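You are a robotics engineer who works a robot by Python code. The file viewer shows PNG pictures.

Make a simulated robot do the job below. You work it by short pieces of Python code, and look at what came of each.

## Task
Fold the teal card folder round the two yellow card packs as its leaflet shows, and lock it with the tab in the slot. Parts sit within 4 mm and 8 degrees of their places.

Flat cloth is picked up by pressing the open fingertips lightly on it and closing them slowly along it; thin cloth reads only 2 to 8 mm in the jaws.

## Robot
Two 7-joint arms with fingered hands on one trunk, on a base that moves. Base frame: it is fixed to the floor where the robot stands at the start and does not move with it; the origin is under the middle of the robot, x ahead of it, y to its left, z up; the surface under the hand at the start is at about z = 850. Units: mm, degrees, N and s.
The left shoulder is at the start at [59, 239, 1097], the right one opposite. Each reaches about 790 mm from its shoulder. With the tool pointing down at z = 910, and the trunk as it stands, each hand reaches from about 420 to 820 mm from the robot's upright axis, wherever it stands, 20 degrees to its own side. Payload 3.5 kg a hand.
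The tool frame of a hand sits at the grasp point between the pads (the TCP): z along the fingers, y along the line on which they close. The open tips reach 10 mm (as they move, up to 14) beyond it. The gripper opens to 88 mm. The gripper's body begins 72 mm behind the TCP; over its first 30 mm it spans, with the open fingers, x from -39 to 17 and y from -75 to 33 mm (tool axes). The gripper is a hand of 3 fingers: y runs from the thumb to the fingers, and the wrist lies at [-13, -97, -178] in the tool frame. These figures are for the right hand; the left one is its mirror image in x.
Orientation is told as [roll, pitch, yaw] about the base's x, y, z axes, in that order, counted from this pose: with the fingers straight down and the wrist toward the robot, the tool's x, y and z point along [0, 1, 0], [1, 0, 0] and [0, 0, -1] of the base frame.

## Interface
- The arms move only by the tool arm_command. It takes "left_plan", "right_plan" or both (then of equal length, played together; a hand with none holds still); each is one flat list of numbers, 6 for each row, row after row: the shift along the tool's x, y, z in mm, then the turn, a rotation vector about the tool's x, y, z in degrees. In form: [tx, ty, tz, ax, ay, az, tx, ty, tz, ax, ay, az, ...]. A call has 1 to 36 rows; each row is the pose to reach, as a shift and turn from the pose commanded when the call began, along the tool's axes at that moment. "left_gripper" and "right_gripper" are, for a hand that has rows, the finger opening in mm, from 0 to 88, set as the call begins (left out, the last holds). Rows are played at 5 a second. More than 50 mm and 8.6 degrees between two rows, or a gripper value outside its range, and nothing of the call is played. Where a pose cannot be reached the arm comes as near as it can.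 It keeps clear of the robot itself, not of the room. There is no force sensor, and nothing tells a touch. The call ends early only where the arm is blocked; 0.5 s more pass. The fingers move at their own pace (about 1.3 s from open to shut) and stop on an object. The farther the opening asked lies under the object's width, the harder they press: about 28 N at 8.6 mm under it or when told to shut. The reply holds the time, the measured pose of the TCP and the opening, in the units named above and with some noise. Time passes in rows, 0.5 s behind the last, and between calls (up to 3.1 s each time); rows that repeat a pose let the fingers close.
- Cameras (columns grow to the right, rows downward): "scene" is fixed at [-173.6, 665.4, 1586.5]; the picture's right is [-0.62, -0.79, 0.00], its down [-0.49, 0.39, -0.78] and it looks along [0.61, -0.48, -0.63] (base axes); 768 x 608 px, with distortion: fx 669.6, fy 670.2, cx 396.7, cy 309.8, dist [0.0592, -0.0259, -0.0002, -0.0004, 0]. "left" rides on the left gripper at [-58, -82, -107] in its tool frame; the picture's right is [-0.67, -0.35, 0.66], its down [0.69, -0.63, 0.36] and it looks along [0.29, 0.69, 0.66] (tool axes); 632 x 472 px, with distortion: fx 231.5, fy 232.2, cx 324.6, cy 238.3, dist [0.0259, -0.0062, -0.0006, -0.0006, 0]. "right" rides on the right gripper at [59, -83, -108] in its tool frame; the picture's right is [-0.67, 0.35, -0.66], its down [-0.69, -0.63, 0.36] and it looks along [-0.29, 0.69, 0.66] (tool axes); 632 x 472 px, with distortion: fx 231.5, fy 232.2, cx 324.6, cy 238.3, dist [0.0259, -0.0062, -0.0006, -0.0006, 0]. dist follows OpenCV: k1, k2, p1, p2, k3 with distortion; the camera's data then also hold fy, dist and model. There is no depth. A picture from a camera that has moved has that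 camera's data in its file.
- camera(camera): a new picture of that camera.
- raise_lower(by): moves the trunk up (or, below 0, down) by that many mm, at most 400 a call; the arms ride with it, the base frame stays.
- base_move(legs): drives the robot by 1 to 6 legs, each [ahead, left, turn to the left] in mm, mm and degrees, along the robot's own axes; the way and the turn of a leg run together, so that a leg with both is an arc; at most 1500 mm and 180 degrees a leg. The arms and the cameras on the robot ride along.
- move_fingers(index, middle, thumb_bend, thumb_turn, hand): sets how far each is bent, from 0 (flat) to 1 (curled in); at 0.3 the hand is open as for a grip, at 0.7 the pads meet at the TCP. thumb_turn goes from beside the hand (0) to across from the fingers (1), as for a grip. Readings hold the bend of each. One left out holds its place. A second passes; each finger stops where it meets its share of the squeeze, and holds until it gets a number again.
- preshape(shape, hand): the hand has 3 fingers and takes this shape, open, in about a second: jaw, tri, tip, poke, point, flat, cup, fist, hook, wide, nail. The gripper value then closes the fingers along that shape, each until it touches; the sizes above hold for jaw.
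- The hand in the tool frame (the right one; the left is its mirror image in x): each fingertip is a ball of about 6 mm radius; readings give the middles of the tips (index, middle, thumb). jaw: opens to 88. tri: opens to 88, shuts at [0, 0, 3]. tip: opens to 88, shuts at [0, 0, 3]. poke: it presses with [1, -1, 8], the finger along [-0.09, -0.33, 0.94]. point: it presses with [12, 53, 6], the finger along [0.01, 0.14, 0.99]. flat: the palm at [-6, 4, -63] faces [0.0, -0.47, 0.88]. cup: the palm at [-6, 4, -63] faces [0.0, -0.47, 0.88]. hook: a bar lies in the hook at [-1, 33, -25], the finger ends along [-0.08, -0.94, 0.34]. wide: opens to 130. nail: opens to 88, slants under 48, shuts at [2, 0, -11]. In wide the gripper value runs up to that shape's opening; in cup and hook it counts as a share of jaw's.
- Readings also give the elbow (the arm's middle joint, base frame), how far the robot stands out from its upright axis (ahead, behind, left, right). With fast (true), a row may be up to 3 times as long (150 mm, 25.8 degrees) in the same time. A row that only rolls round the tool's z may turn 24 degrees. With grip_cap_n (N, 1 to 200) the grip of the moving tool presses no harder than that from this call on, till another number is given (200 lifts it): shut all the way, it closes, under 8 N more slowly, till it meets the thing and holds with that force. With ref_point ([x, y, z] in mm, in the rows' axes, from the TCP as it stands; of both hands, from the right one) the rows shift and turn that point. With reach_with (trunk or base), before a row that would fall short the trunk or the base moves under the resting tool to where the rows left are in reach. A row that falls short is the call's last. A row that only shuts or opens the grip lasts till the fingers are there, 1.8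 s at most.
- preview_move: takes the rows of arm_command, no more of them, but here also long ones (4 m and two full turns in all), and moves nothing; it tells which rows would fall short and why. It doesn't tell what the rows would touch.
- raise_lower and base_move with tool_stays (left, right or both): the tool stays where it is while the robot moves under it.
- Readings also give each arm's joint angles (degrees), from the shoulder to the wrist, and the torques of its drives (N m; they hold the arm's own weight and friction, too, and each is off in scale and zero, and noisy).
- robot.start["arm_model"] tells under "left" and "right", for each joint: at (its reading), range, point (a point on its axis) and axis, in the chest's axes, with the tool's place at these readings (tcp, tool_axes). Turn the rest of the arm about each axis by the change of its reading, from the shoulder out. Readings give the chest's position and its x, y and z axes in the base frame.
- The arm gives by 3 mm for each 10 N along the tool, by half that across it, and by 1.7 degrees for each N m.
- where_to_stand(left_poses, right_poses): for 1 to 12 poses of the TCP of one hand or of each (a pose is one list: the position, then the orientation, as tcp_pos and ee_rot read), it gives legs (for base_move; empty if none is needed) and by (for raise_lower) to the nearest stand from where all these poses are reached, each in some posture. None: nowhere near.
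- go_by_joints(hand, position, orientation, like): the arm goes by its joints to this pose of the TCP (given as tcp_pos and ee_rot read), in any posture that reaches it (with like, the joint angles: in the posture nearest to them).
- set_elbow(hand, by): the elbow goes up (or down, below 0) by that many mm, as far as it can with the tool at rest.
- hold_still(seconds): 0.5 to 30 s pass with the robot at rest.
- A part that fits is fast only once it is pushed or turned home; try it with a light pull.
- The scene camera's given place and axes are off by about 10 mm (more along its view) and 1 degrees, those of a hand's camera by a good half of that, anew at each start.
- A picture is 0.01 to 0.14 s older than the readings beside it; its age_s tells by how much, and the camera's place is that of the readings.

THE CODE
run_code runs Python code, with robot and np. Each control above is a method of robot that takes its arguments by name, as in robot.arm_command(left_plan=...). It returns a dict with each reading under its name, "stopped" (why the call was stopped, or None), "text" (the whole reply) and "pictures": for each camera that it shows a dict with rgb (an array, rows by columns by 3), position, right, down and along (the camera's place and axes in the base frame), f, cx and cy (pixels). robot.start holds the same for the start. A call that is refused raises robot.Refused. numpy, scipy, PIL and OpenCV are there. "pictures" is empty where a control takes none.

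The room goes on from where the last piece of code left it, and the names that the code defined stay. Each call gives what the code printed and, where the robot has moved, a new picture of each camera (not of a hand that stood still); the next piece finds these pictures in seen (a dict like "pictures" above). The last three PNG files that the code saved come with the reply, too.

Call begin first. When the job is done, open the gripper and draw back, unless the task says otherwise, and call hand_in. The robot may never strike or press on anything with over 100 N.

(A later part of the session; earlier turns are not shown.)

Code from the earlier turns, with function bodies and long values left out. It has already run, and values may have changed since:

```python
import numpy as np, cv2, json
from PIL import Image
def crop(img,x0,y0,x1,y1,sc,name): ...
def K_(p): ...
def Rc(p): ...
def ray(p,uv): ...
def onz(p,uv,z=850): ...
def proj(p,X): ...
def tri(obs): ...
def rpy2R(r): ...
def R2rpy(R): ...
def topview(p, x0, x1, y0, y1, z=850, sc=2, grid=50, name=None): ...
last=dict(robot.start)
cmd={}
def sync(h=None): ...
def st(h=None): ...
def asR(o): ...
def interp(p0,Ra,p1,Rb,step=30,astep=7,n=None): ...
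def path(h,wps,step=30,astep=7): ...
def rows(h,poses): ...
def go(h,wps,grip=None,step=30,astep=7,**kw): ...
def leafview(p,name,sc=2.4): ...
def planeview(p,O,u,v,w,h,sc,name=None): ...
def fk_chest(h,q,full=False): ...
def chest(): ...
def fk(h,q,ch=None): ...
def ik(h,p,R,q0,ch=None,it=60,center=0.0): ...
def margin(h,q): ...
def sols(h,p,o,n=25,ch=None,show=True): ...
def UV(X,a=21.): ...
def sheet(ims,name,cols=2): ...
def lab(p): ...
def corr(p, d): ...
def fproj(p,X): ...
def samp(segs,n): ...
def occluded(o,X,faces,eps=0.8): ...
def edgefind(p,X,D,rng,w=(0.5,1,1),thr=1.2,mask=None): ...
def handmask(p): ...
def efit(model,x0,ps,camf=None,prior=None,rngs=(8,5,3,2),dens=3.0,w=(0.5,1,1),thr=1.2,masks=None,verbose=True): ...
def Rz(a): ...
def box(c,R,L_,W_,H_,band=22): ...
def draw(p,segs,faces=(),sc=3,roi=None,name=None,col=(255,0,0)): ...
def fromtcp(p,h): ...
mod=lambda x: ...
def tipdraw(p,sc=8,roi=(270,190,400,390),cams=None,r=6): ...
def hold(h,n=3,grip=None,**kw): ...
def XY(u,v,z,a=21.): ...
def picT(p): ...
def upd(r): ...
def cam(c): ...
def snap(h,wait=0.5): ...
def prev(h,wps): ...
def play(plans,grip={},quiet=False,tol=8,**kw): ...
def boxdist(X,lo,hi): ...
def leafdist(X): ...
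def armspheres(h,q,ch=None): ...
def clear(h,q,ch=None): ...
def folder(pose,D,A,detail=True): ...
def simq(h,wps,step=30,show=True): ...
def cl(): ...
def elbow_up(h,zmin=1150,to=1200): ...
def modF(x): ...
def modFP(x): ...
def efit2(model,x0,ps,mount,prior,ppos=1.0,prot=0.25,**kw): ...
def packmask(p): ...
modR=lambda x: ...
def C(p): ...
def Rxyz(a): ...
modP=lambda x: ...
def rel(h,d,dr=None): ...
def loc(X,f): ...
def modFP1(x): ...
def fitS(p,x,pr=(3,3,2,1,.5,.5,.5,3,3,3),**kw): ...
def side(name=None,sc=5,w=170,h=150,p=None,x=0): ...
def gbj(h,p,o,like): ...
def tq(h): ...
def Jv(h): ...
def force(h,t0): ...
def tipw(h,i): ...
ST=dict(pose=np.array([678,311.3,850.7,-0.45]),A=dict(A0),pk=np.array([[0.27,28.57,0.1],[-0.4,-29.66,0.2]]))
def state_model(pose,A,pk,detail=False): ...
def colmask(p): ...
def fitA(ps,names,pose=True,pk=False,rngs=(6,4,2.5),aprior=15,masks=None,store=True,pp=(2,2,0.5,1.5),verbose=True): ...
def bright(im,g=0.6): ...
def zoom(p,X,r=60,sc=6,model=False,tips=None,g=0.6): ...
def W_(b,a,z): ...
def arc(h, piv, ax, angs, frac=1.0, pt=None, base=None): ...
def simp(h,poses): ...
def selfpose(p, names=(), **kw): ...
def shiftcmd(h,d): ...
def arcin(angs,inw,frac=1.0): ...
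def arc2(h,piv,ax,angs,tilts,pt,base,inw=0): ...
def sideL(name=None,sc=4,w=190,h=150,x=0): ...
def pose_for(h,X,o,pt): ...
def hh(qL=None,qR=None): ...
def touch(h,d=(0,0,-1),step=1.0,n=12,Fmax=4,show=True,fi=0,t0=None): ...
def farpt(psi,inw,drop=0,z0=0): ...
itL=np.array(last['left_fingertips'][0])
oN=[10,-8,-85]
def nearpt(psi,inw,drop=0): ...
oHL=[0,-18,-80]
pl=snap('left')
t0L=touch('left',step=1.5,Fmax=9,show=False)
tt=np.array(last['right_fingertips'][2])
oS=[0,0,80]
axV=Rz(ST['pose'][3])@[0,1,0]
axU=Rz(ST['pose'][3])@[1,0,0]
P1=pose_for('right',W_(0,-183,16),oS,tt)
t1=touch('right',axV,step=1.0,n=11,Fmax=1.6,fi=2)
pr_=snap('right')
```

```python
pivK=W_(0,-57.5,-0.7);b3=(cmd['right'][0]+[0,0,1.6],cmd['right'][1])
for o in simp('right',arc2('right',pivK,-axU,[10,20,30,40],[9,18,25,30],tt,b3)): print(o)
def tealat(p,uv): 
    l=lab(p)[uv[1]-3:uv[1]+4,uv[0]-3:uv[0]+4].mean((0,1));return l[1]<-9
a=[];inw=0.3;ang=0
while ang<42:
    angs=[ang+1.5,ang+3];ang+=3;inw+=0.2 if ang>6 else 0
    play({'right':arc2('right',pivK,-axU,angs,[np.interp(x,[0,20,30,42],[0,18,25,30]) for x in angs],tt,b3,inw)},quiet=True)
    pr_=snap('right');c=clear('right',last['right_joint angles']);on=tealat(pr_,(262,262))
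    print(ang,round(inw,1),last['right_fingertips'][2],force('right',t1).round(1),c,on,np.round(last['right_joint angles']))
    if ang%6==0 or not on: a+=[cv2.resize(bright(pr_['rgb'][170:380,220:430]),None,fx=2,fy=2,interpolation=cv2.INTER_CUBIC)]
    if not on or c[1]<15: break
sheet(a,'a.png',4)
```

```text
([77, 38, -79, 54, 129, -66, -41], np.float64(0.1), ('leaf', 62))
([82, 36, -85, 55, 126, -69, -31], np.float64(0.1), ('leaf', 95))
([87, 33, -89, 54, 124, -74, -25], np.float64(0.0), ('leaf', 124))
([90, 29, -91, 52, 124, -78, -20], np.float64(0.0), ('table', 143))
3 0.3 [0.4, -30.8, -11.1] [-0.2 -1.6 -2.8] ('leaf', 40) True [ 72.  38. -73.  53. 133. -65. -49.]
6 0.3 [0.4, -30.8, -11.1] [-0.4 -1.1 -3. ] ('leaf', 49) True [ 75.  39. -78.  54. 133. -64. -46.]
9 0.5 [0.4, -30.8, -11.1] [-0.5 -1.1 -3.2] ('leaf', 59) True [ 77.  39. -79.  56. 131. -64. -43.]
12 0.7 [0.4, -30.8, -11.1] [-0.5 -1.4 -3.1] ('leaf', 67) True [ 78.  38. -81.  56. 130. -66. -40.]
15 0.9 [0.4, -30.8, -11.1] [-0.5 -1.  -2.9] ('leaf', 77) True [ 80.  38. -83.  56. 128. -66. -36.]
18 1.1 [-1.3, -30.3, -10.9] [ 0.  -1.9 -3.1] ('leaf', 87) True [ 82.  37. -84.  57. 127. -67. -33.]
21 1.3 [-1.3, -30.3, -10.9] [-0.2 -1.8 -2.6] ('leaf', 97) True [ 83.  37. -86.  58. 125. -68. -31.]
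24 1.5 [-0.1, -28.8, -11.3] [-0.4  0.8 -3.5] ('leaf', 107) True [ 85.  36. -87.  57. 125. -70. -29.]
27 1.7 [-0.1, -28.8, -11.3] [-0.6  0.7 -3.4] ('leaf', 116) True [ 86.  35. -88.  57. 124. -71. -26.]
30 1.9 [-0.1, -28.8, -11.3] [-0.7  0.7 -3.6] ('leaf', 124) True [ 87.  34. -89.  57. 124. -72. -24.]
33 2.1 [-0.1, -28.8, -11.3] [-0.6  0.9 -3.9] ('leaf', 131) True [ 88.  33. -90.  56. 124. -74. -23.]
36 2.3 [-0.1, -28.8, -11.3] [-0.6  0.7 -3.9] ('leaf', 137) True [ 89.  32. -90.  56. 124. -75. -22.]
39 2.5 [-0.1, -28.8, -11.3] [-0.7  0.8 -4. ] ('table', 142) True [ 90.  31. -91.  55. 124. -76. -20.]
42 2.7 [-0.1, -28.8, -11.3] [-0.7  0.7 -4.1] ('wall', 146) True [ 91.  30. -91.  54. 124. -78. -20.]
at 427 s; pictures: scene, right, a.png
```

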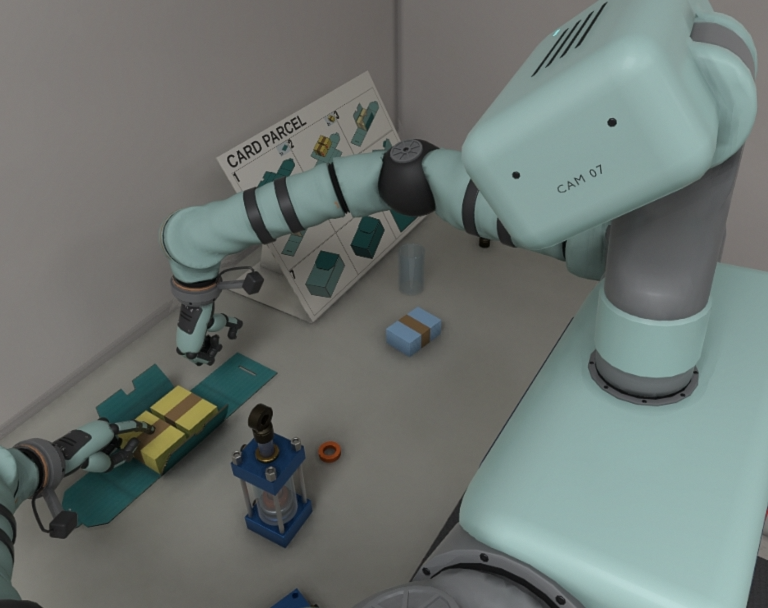

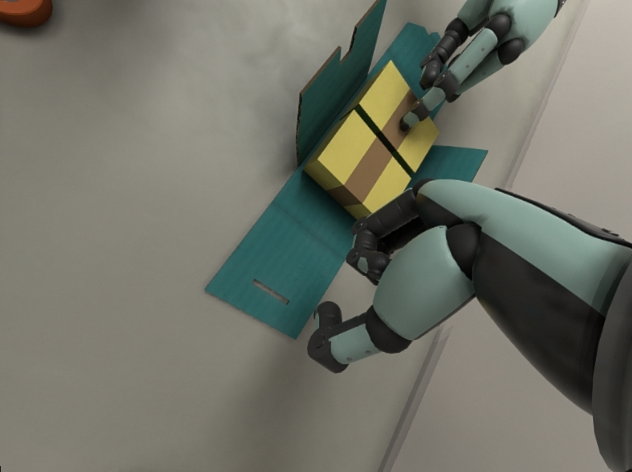

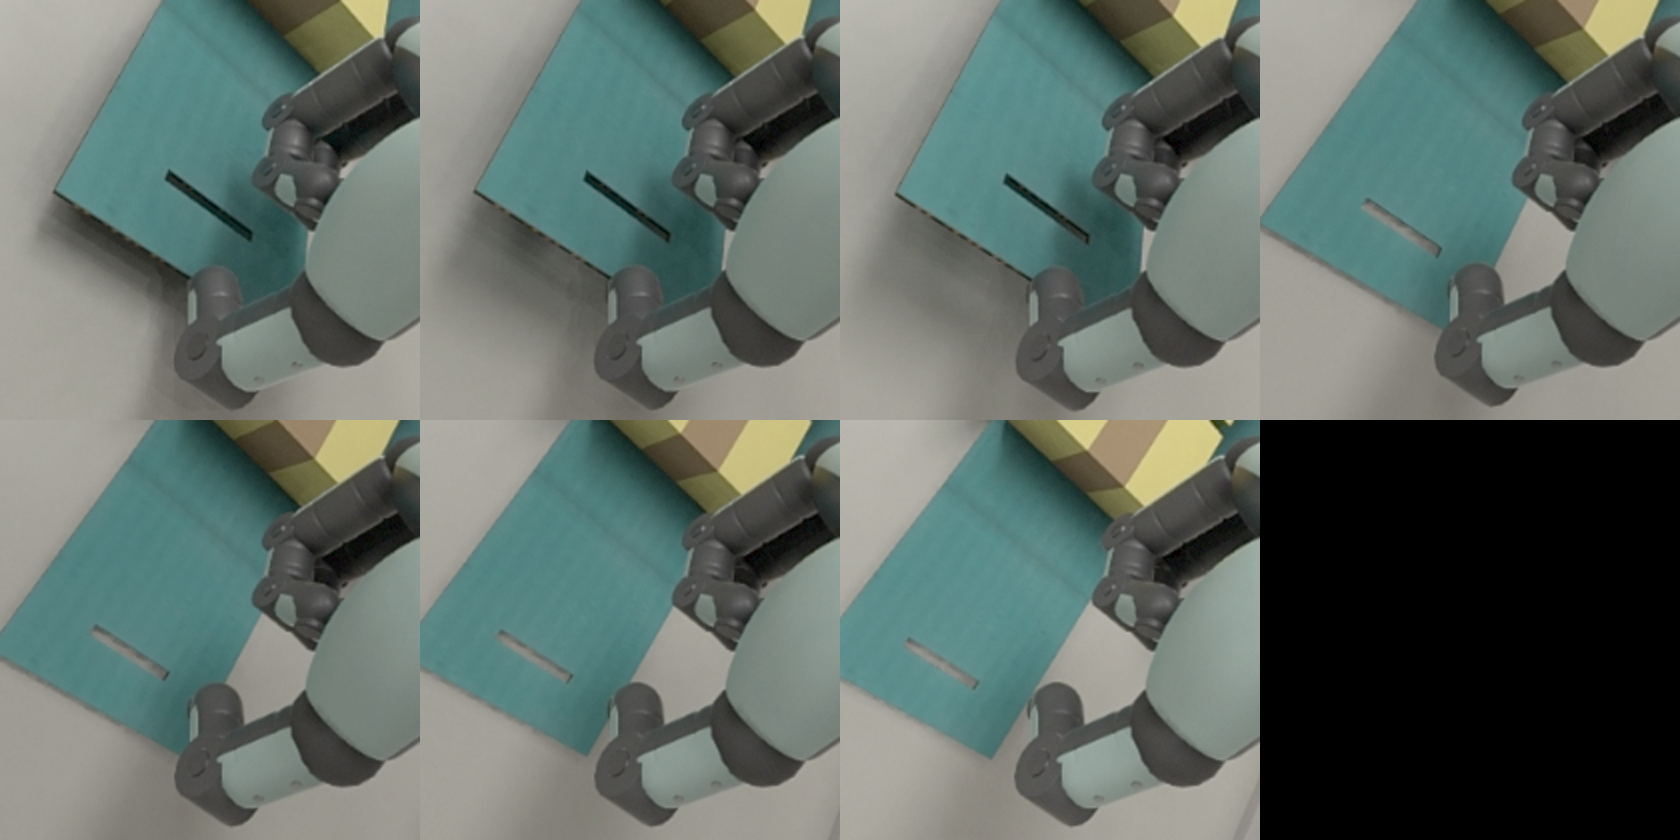

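```python
go('right',[pose_for('right',W_(0,-175,50),[0,10,80],tt),pose_for('right',W_(0,-184,14),oS,tt)],step=15,astep=6)
pr_=snap('right');pl=snap('left',0)
qs=fitA([pl,pr_],['k1','k2'],pk=True,aprior=3);axV=Rz(ST['pose'][3])@[0,1,0];axU=Rz(ST['pose'][3])@[1,0,0];pivK=W_(0,-57.5,-0.7)
go('right',[pose_for('right',W_(0,-182,9),oS,tt)],quiet=True)
t0R=touch('right',n=12,Fmax=3.5,fi=2,show=False)
t1=touch('right',axV,step=1.0,n=12,Fmax=2.2,fi=2)
b3=(cmd['right'][0]+[0,0,1.8],cmd['right'][1])
angs=[1,4,9,15,21,27,33,38,42]
pl_=[arc2('right',pivK,-axU,[x],[np.interp(x,[0,25,42],[0,25,36])],tt,b3,0.3+0.045*x)[0] for x in angs]
play({'right':pl_});pr_=snap('right',0);print(last['right_fingertips'][2])
```

```text
r [681.7, 156.0, 854.0] [-0.1, 0.0, 80.5] err [ 1.1  1.7 -0.3] [-0.  -0.1  0.5] gap 21.1 j [ 71  40 -72  53 136 -65 -52] elb [418.0, -40.0, 1112.0]
n [294, 376] med|r| 0.134 inl 0.85
pose [681.6 310.1 851.1  -1.8] {'k1': -0.6, 'k2': 0.5} pk [ -0.6  27.9   0.2  -0.8 -29.8   0.4] dv [[0.1, 0.6, -0.6], [-0.3, 1.4, -0.9]]
[   0.8 -180.     4.5] [   3.5 -181.     7.1] [-0.1, -28.8, -11.3] [ 0.2 -0.  -0. ]
[   0.8 -179.     4.5] [   3.4 -179.1    7.3] [-0.1, -28.8, -11.3] [ 0.1 -0.1  0.1]
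[   0.8 -178.     4.5] [   2.6 -178.1    6.1] [-0.1, -28.8, -11.3] [0.6 0.  0.1]
[   0.8 -177.     4.5] [   1.7 -177.4    5.8] [-0.1, -28.8, -11.3] [ 0.3 -0.3  0.1]
[   0.8 -176.     4.5] [   2.5 -175.7    5.8] [-0.1, -28.8, -11.3] [-0.1 -0.4  0.3]
[   0.8 -175.     4.5] [   2.8 -175.4    5.8] [-0.1, -28.8, -11.3] [-0.5 -1.3  0.6]
[   0.2 -174.6    3.9] [   2.1 -176.     5.6] [0.4, -29.5, -10.7] [-0.1 -1.9  0.6]
[   0.2 -173.6    3.9] [   1.7 -175.1    5.9] [0.4, -29.5, -10.7] [-1.4 -4.1  3.1]
r [685.1, 191.4, 906.2] [-6.1, 35.1, 78.6] err [2.5 2.1 0.7] [ 0.4 -0.2  0.6] gap 21.0 j [ 92  27 -94  51 124 -81 -17] elb [453.0, 55.0, 1188.0]
[0.7, -29.3, -11.4]
at 446 s; pictures: scene, right, left
```

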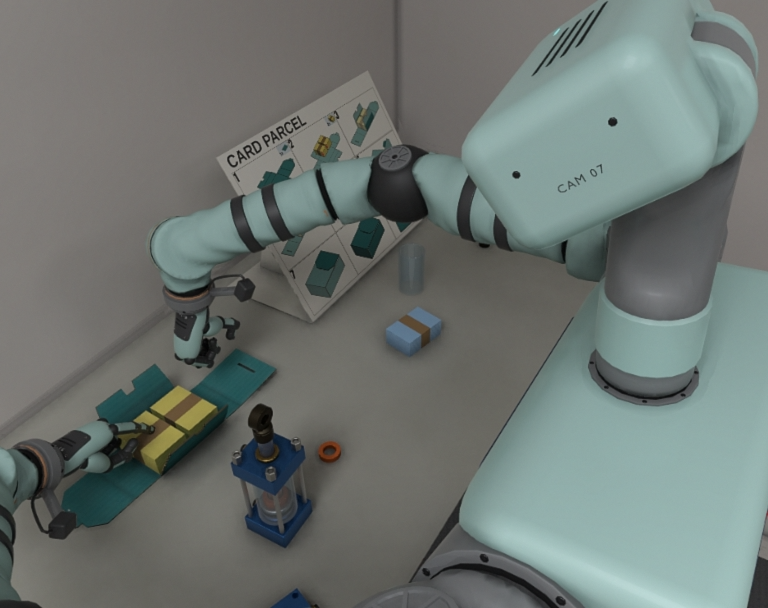

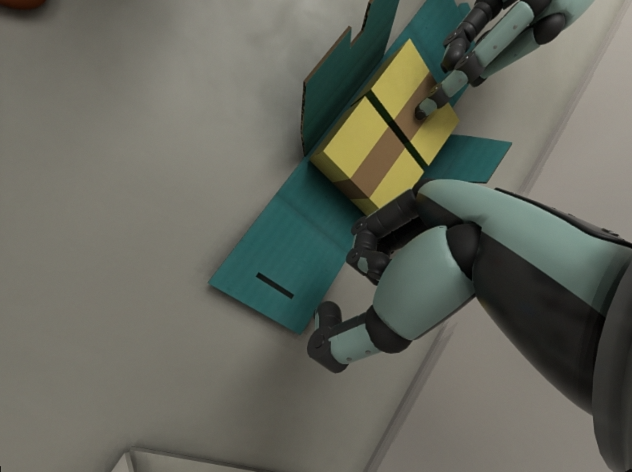

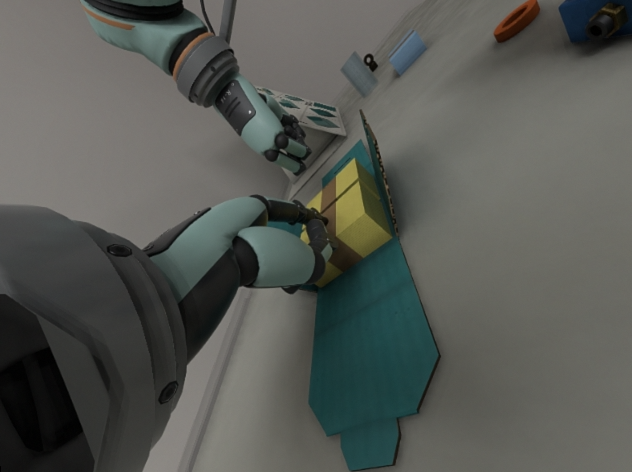

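```python
go('right',[pose_for('right',W_(0,-175,55),[0,10,80],tt),pose_for('right',W_(0,-188,16),oS,tt)],step=15,astep=6)
pr_=snap('right');pl=snap('left',0)
ST['A']['k1']=1;ST['A']['k2']=3
qs=fitA([pl,pr_],['k1','k2'],pk=True,aprior=5,rngs=(8,6,4,2.5))
for q in qs: q['corrected']=True
A=ST['A'];print('end height',36*np.sin(np.radians(A['k1']))+79.3*np.sin(np.radians(A['k1']+A['k2'])))
sheet([zoom(qs[1],W_(0,-140,0),100,5,True)],'a.png',1)
```

```text
r [681.7, 149.6, 856.3] [-0.1, -0.1, 80.6] err [ 0.3 -1.  -0. ] [ 0.1 -0.1  0.6] gap 21.0 j [ 71  40 -72  53 137 -66 -52] elb [420.0, -45.0, 1117.0]
n [302, 390] med|r| 0.151 inl 0.87
pose [681.1 310.7 851.3  -1.6] {'k1': -1.1, 'k2': 8.2} pk [ -0.4  28.7  -0.1  -0.8 -29.2   0.3] dv [[-0.1, 1.5, 0.1], [-1.0, 0.2, -0.1]]
end height 9.059773953474012
at 449 s; pictures: scene, right, left, a.png
```

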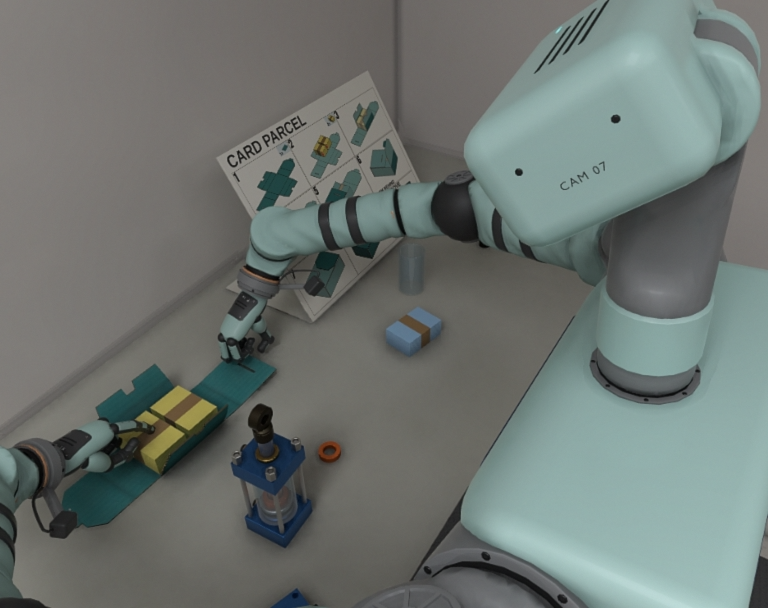

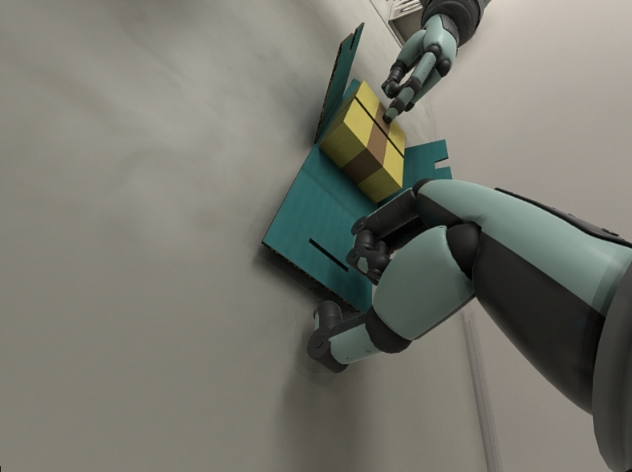

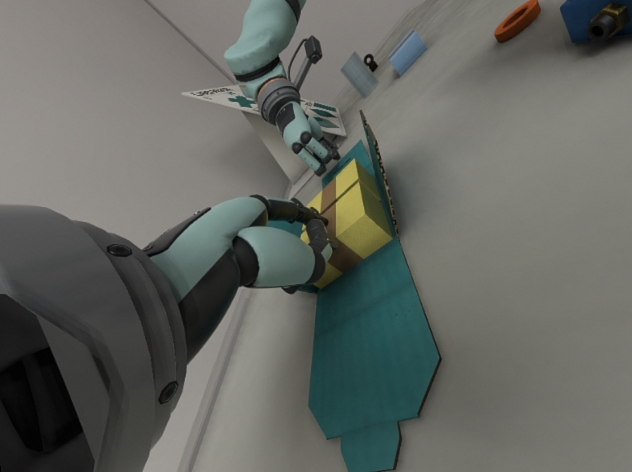

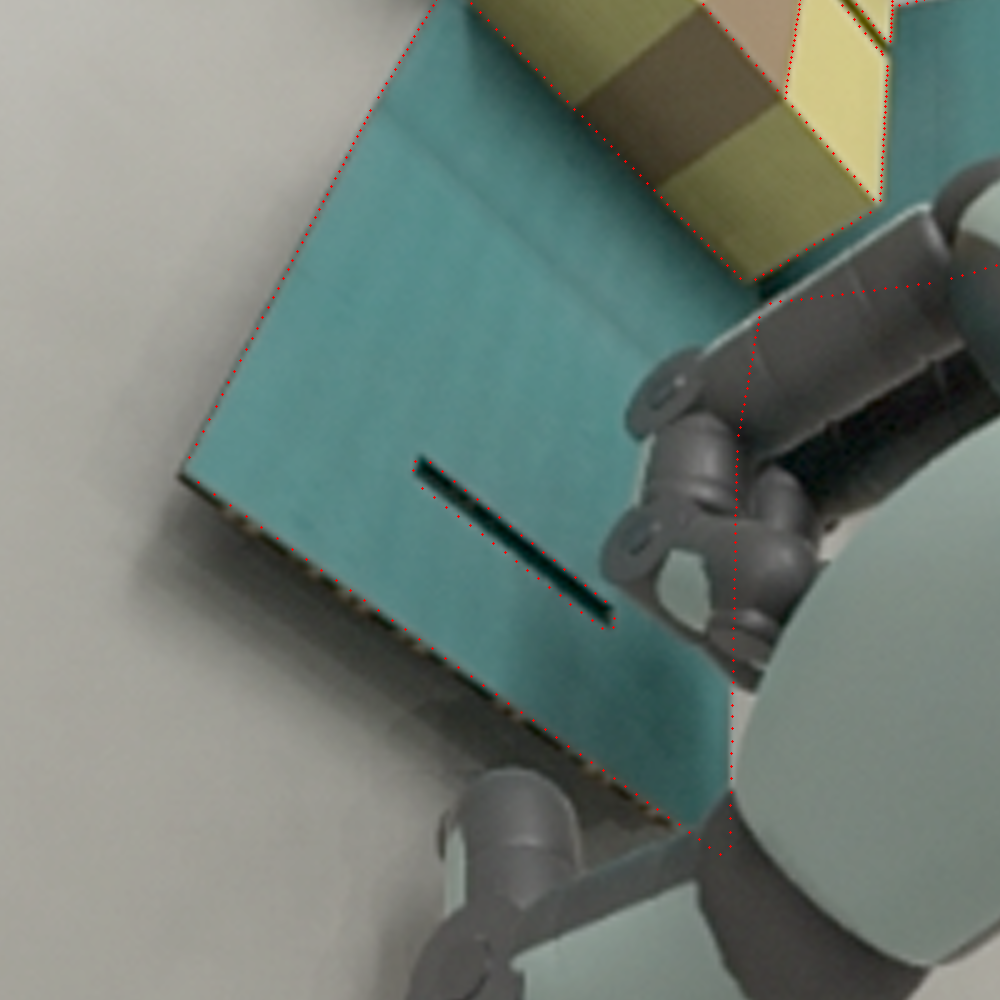

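```python
go('right',[pose_for('right',W_(0,-186,9),oS,tt)],quiet=True)
t0R=touch('right',n=12,Fmax=1.0,fi=2,show=False);zt=loc(cmd['right'][0]+cmd['right'][1]@tt,ST['pose'])[2];print(zt)
go('right',[pose_for('right',W_(0,-176,zt+1),oS,tt)],step=2)
def slotpt(psi,inw,drop=0):
    r=114.8-inw;return W_(0,-57.5-r*np.cos(np.radians(psi))-5.8,r*np.sin(np.radians(psi))-4.5-drop)
a=[]
for ps,inw in(([6,8,11,14],2.5),([18,22,26,30],3.2),([34,38,42,46],3.8),([50,53],4.0)):
    play({'right':[pose_for('right',slotpt(x,inw),oS,tt) for x in ps]},quiet=True)
    pr_=snap('right',0);print(ps[-1],last['right_fingertips'][2],force('right',t0R).round(1),clear('right',last['right_joint angles']));a+=[cv2.resize(bright(pr_['rgb'][170:380,220:430]),None,fx=2,fy=2,interpolation=cv2.INTER_CUBIC)]
sheet(a,'a.png',4)
```

```text
4.0
r [683.7, 163.1, 847.2] [-0.1, -0.1, 80.6] err [ 1.9 -0.   1.7] [ 0.1 -0.1  0.6] gap 20.7 j [ 71  38 -72  51 136 -65 -52] elb [420.0, -34.0, 1110.0]
14 [0.7, -29.3, -11.4] [-0.3  0.1 -0.2] ('leaf', 41)
30 [0.7, -29.3, -11.4] [-0.4 -0.3  0.2] ('leaf', 61)
46 [0.7, -29.3, -11.4] [-1.6 -0.5 -0.4] ('leaf', 82)
53 [0.7, -29.3, -11.4] [-1.4 -0.6 -0.4] ('leaf', 92)
at 460 s; pictures: scene, right, a.png
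```

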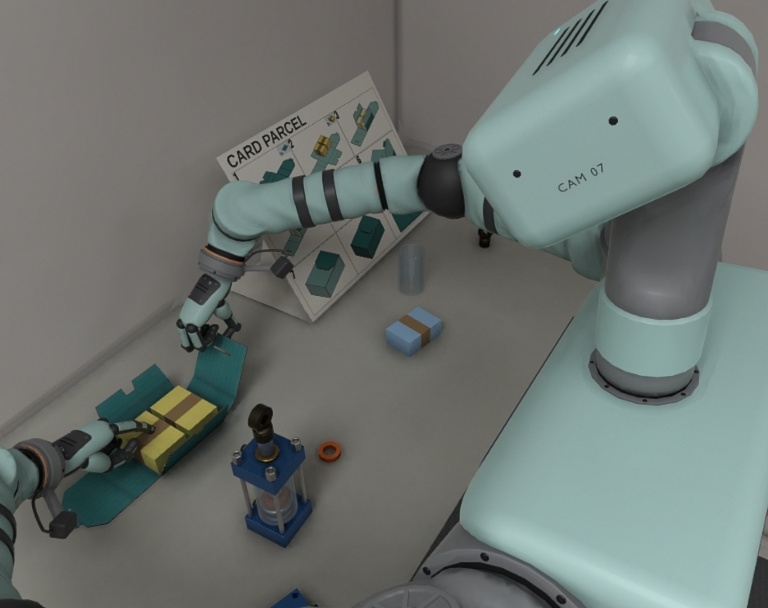

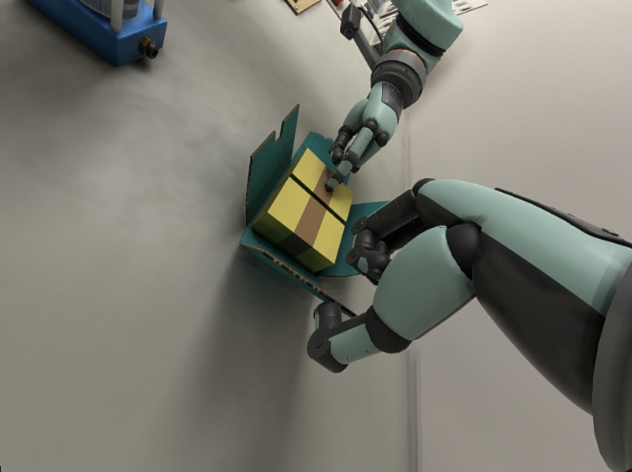

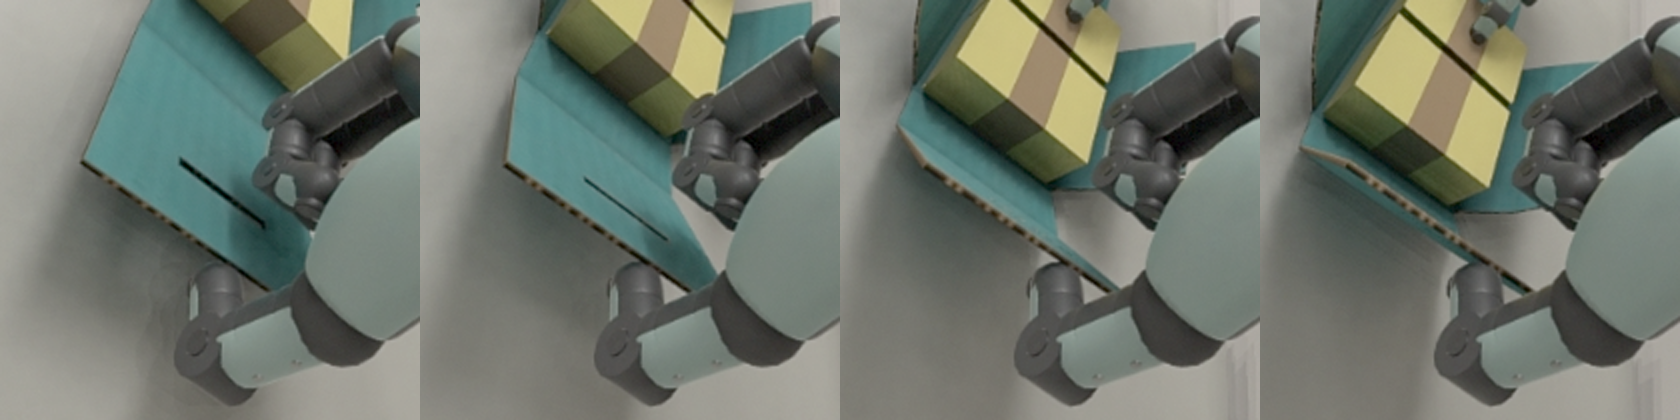

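```python
play({'right':[pose_for('right',slotpt(x,3),oS,tt) for x in (48,42,36,30,25,21)]+[pose_for('right',slotpt(22,-8),oS,tt),pose_for('right',slotpt(30,-12),oS,tt)]},quiet=True)
pr_=snap('right');pl=snap('left',0)
ST['A']['k1']=7;ST['A']['k2']=14
qs=fitA([pl,pr_],['k1','k2'],pk=True,aprior=8,rngs=(14,10,8,6,4,2.5))
for q in qs: q['corrected']=True
A=ST['A'];print('end height',36*np.sin(np.radians(A['k1']))+79.3*np.sin(np.radians(A['k1']+A['k2'])))
sheet([zoom(qs[1],W_(0,-120,0),120,4,True),zoom(qs[0],W_(0,-120,0),120,4,True)],'a.png',2)
```

```text
n [335, 405] med|r| 0.184 inl 0.92
pose [681.1 311.  851.3  -1.7] {'k1': 13.0, 'k2': 11.7} pk [ -0.3  28.6   0.   -0.7 -29.    0.3] dv [[0.0, 1.5, 0.1], [-0.0, -0.1, -0.7]]
end height 41.2575615792827
at 462 s; pictures: scene, right, left, a.png
```

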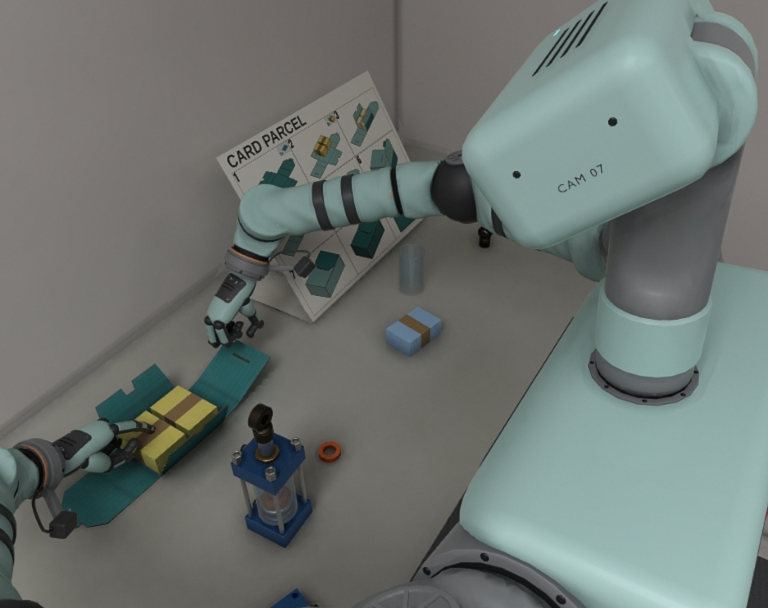

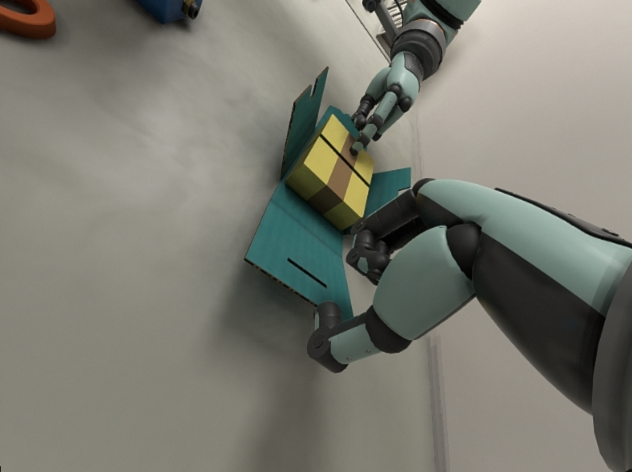

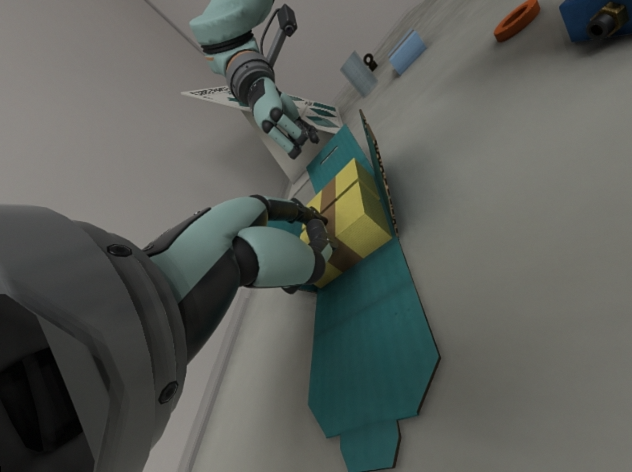

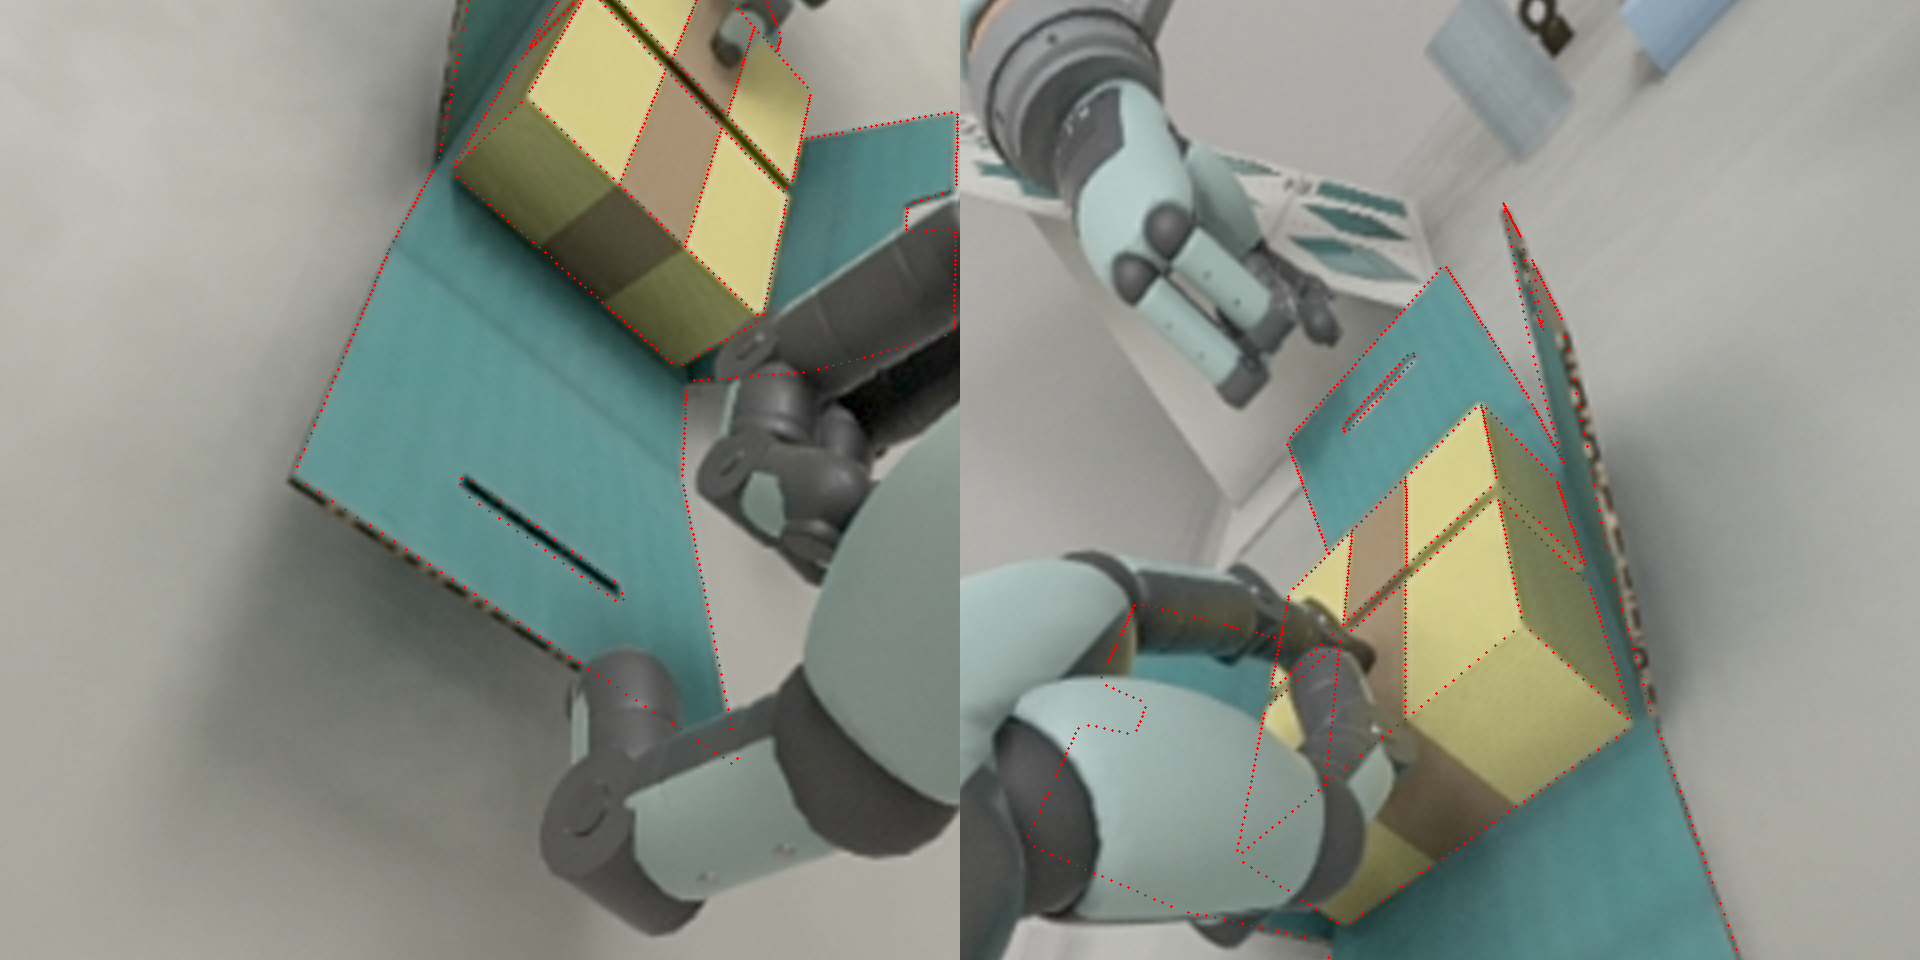

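```python
go('right',[rel('right',[0,0,30])],step=12,quiet=True)
upd(robot.preshape(shape='point',hand='right'));hold('right',5,quiet=True);it=np.array(last['right_fingertips'][0]);print(it)
oH=[0,-15,80]
go('right',[pose_for('right',W_(0,-60,85),oH,it),pose_for('right',W_(0,-30,44),oH,it)],step=14);elbow_up('right',1090,1120);cl();print(hh())
t0R=touch('right',step=1.5,Fmax=6,show=False);print(force('right',t0R).round(1),loc(tipw('right',0),ST['pose']).round(1))
go('left',[rel('left',[0,0,14]),rel('left',[0,10,90])],step=14);elbow_up('left',1170,1200)
upd(robot.preshape(shape='wide',hand='left'));sync('left')
yaw=ST['pose'][3]
Wp=[(W_(5,70,115),[0,0,-40]),(W_(0,42,100),[0,0,yaw])]
q,_=simq('left',Wp);print(hh(q))
go('left',Wp,grip=130);cl();print(hh())
Image.fromarray(sideL(sc=5,w=220,h=150)).save('a.png')
```

```text
[10.9 52.8  0. ]
r [682.5, 229.0, 882.7] [-0.2, -15.2, 80.1] err [0.4 0.1 1.1] [ 0.2 -0.2  0. ] gap 80.5 j [ 67  36 -63  56 139 -60 -56] elb [413.0, -32.0, 1093.0]
clear {'left': ('rods', 42), 'right': ('leaf', 54)}
(92, 6, 6)
[ 0.3 -0.6  6.5] [  1.8 -29.8  34.3]
l [683.4, 395.9, 952.7] [-0.2, -18.1, -79.7] err [-1.2 -0.6 -0.7] [-0.1  0.2  0.2] gap 0.0 j [ 71  43 -62  63 144 -62 -50] elb [411.0, 673.0, 1128.0]
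 elbow -> [421.0, 672.0, 1160.0] None
 sim left [ 137.    4. -147.   87.  140.   -3.   66.] clear ('cyltop', 43) margin 0 err 154.8
(28, 6, 6)
l [682.5, 354.9, 951.1] [0.1, 0.0, -1.5] err [ 0.2  1.9 -0.2] [ 0.1 -0.   0.2] gap 129.6 j [ 125   21 -141   84   90  -29  106] elb [421.0, 499.0, 1330.0]
clear {'left': ('cyltop', 72), 'right': ('leaf', 45)}
(98, 6, 6)
wide [0.13, 0.15, 0.0, 1.0] [[-4.1, 69.8, -12.2], [9.3, 71.0, -10.9], [-0.3, -71.3, -13.2]]
at 486 s; pictures: scene, right, left, a.png
```

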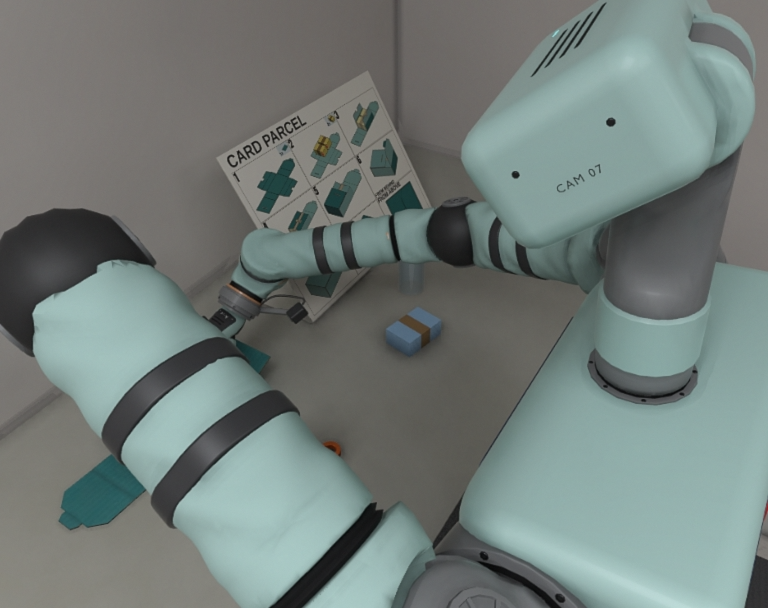

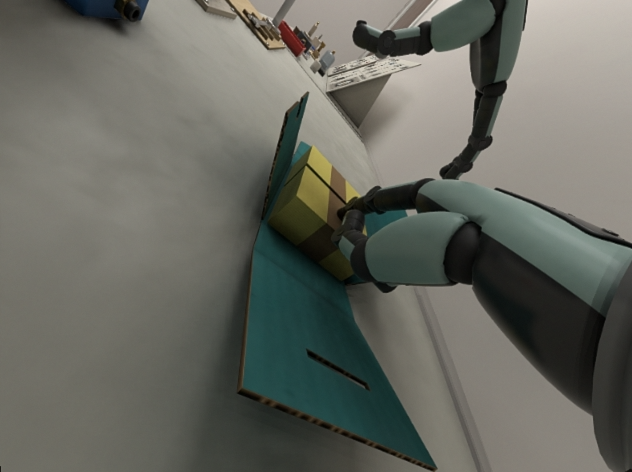

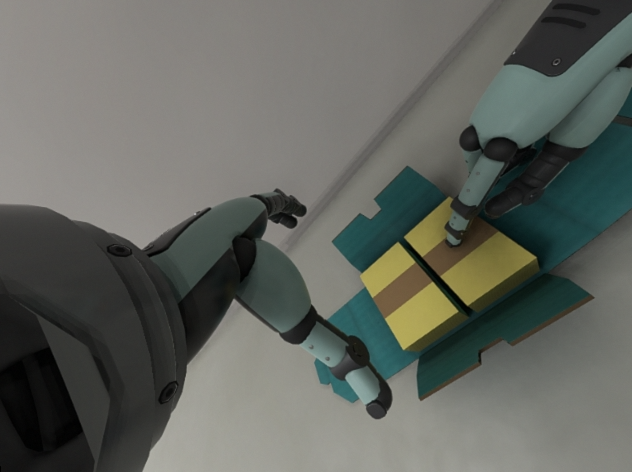

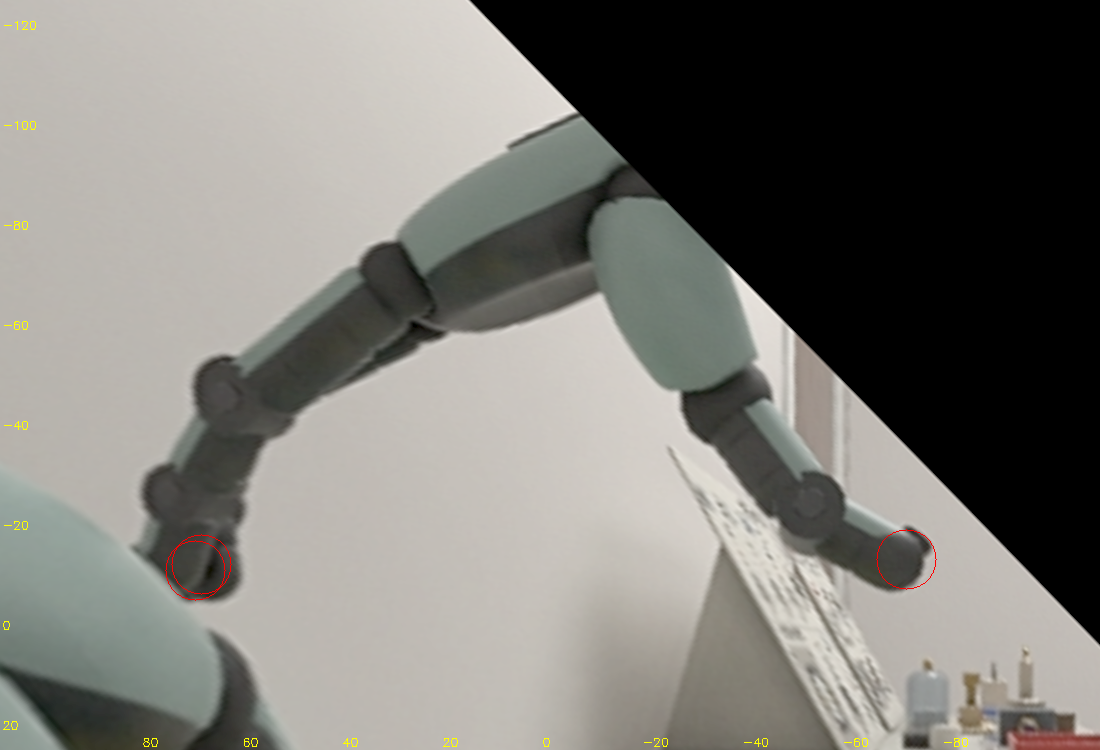

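```python
upd(robot.set_elbow(hand='left',by=-90));st('left')
hold('left',6,grip=88,quiet=True)
upd(robot.move_fingers(index=0.03,middle=0.03,hand='left'));hold('left',3,quiet=True)
Image.fromarray(sideL(sc=5,w=220,h=150)).save('a.png')
pl=snap('left',0);pr_=snap('right',0)
qs=fitA([pl,pr_],['n1','n2','f1','f2'],pk=True,aprior=3)
def edge(s): 
    A=ST['A'];a1,a2=np.radians([A[s+'1'],A[s+'1']+A[s+'2']]);return round(42.15+33*np.cos(a1)+34.2*np.cos(a2),1),round(33*np.sin(a1)+34.2*np.sin(a2),1)
print(edge('n'),edge('f'))
```

```text
left [682.3, 355.4, 950.9] [0.1, -0.1, -1.5] gap 129.6 j [99.4, 36.1, -100.1, 84.7, 78.5, -64.5, 101.3] elb [444.0, 594.0, 1242.0]
fingers [0.26, 0.05, 0.34, 0.99] [[-7.1, 53.5, -0.2], [8.5, 83.3, -11.5], [-0.6, -50.9, 0.9]]
n [399, 305] med|r| 0.17 inl 0.94
pose [681.8 312.2 851.4  -1.8] {'n1': 62.2, 'n2': 0.5, 'f1': 58.8, 'f2': 15.0} pk [ -0.6  28.    0.   -1.  -29.3   0.2] dv [[0.9, -0.4, 0.7], [-1.0, -1.5, -0.0]]
(np.float64(73.2), np.float64(59.6)) (np.float64(68.8), np.float64(61.1))
at 492 s; pictures: scene, right, left, a.png
```

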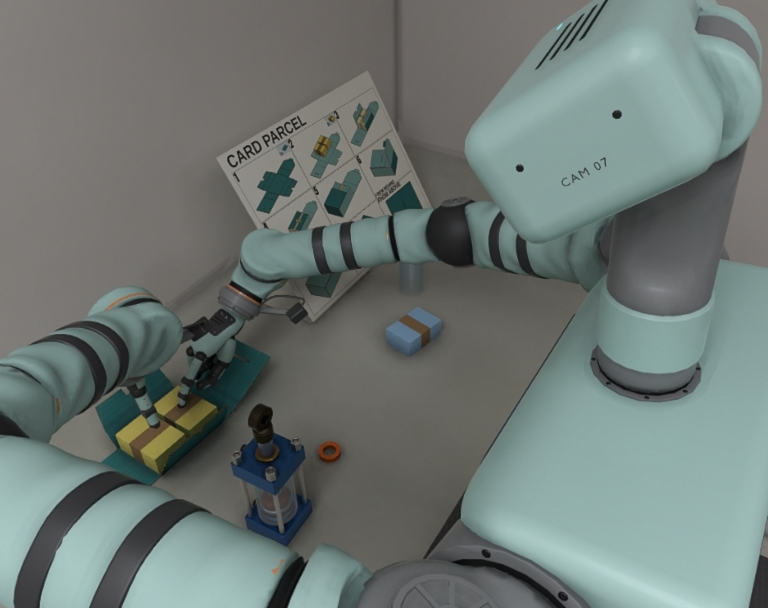

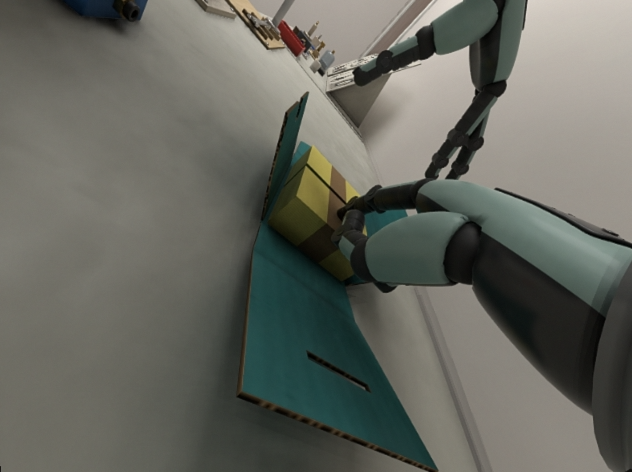

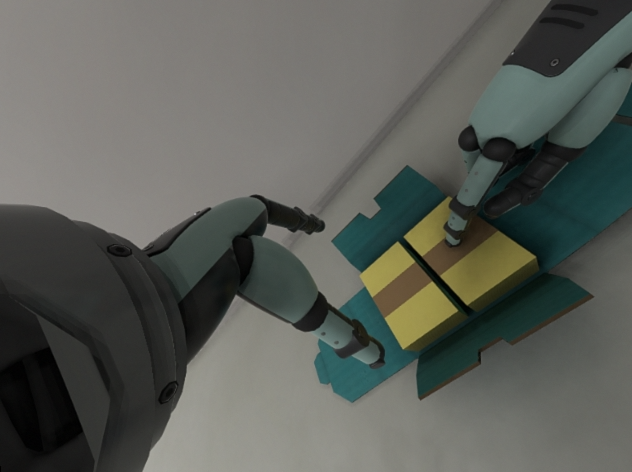

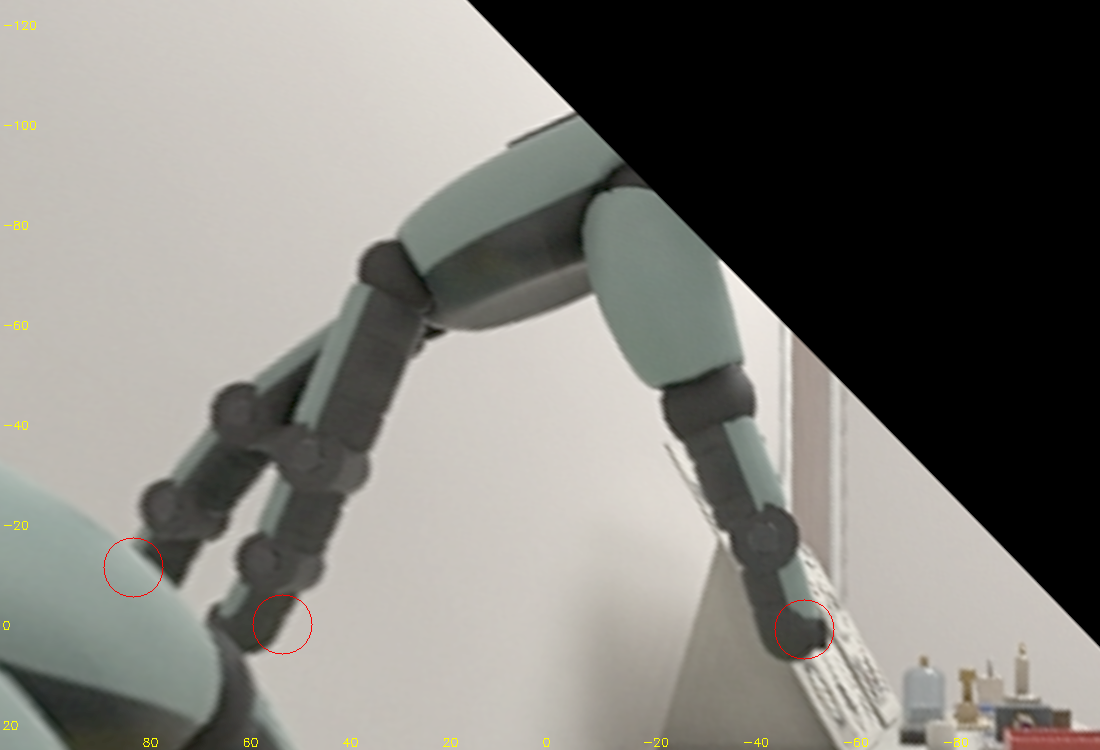

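```python
upd(robot.move_fingers(index=0.03,hand='left'));hold('left',3,quiet=True);print(last['left_bend'],last['left_fingertips'])
yaw=ST['pose'][3];th=np.array(last['left_fingertips'][2])
seq=[pose_for('left',W_(-84,38,80),[0,-14,yaw],th),pose_for('left',W_(-84,38,50),[0,-14,yaw],th),pose_for('left',W_(-47,38,54),[0,-14,yaw],th),pose_for('left',W_(-47,38,48),[0,0,yaw],th)]
q=np.array(last['left_joint angles'])
for p_,R_ in seq:
    q,e,_=ik('left',p_,R_,q);print(q.round(),e.round(1),clear('left',q),hh(q),[loc(p_+R_@t,ST['pose']).round().tolist() for t in last['left_fingertips']],(p_+R_@[-58,-82,-107]).round())
```

```text
[0.26, 0.04, 0.34, 0.99] [[-7.1, 53.5, -0.2], [8.8, 85.8, -12.8], [-0.6, -50.9, 0.9]]
[  98.   38. -104.  102.   55.  -74.  129.] 0.1 ('cyltop', -5) (96, 6, 6) [[17.0, 31.0, 106.0], [45.0, 47.0, 126.0], [-84.0, 38.0, 80.0]] [ 541.  297. 1029.]
[  95.   36. -105.   99.   51.  -74.  131.] 0.0 ('cyltop', -22) (83, 6, 6) [[17.0, 31.0, 76.0], [45.0, 47.0, 96.0], [-84.0, 38.0, 50.0]] [541. 297. 999.]
[  95.   34. -105.   90.   52.  -66.  124.] 0.0 ('cyltop', 13) (82, 6, 6) [[54.0, 31.0, 80.0], [82.0, 47.0, 100.0], [-47.0, 38.0, 54.0]] [ 578.  296. 1003.]
[  97.   31. -107.   79.   74.  -56.  103.] 0.0 ('cyltop', 52) (77, 6, 6) [[57.0, 32.0, 49.0], [90.0, 47.0, 62.0], [-47.0, 38.0, 48.0]] [ 603.  295. 1007.]
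at 494 s; pictures: scene, right
```

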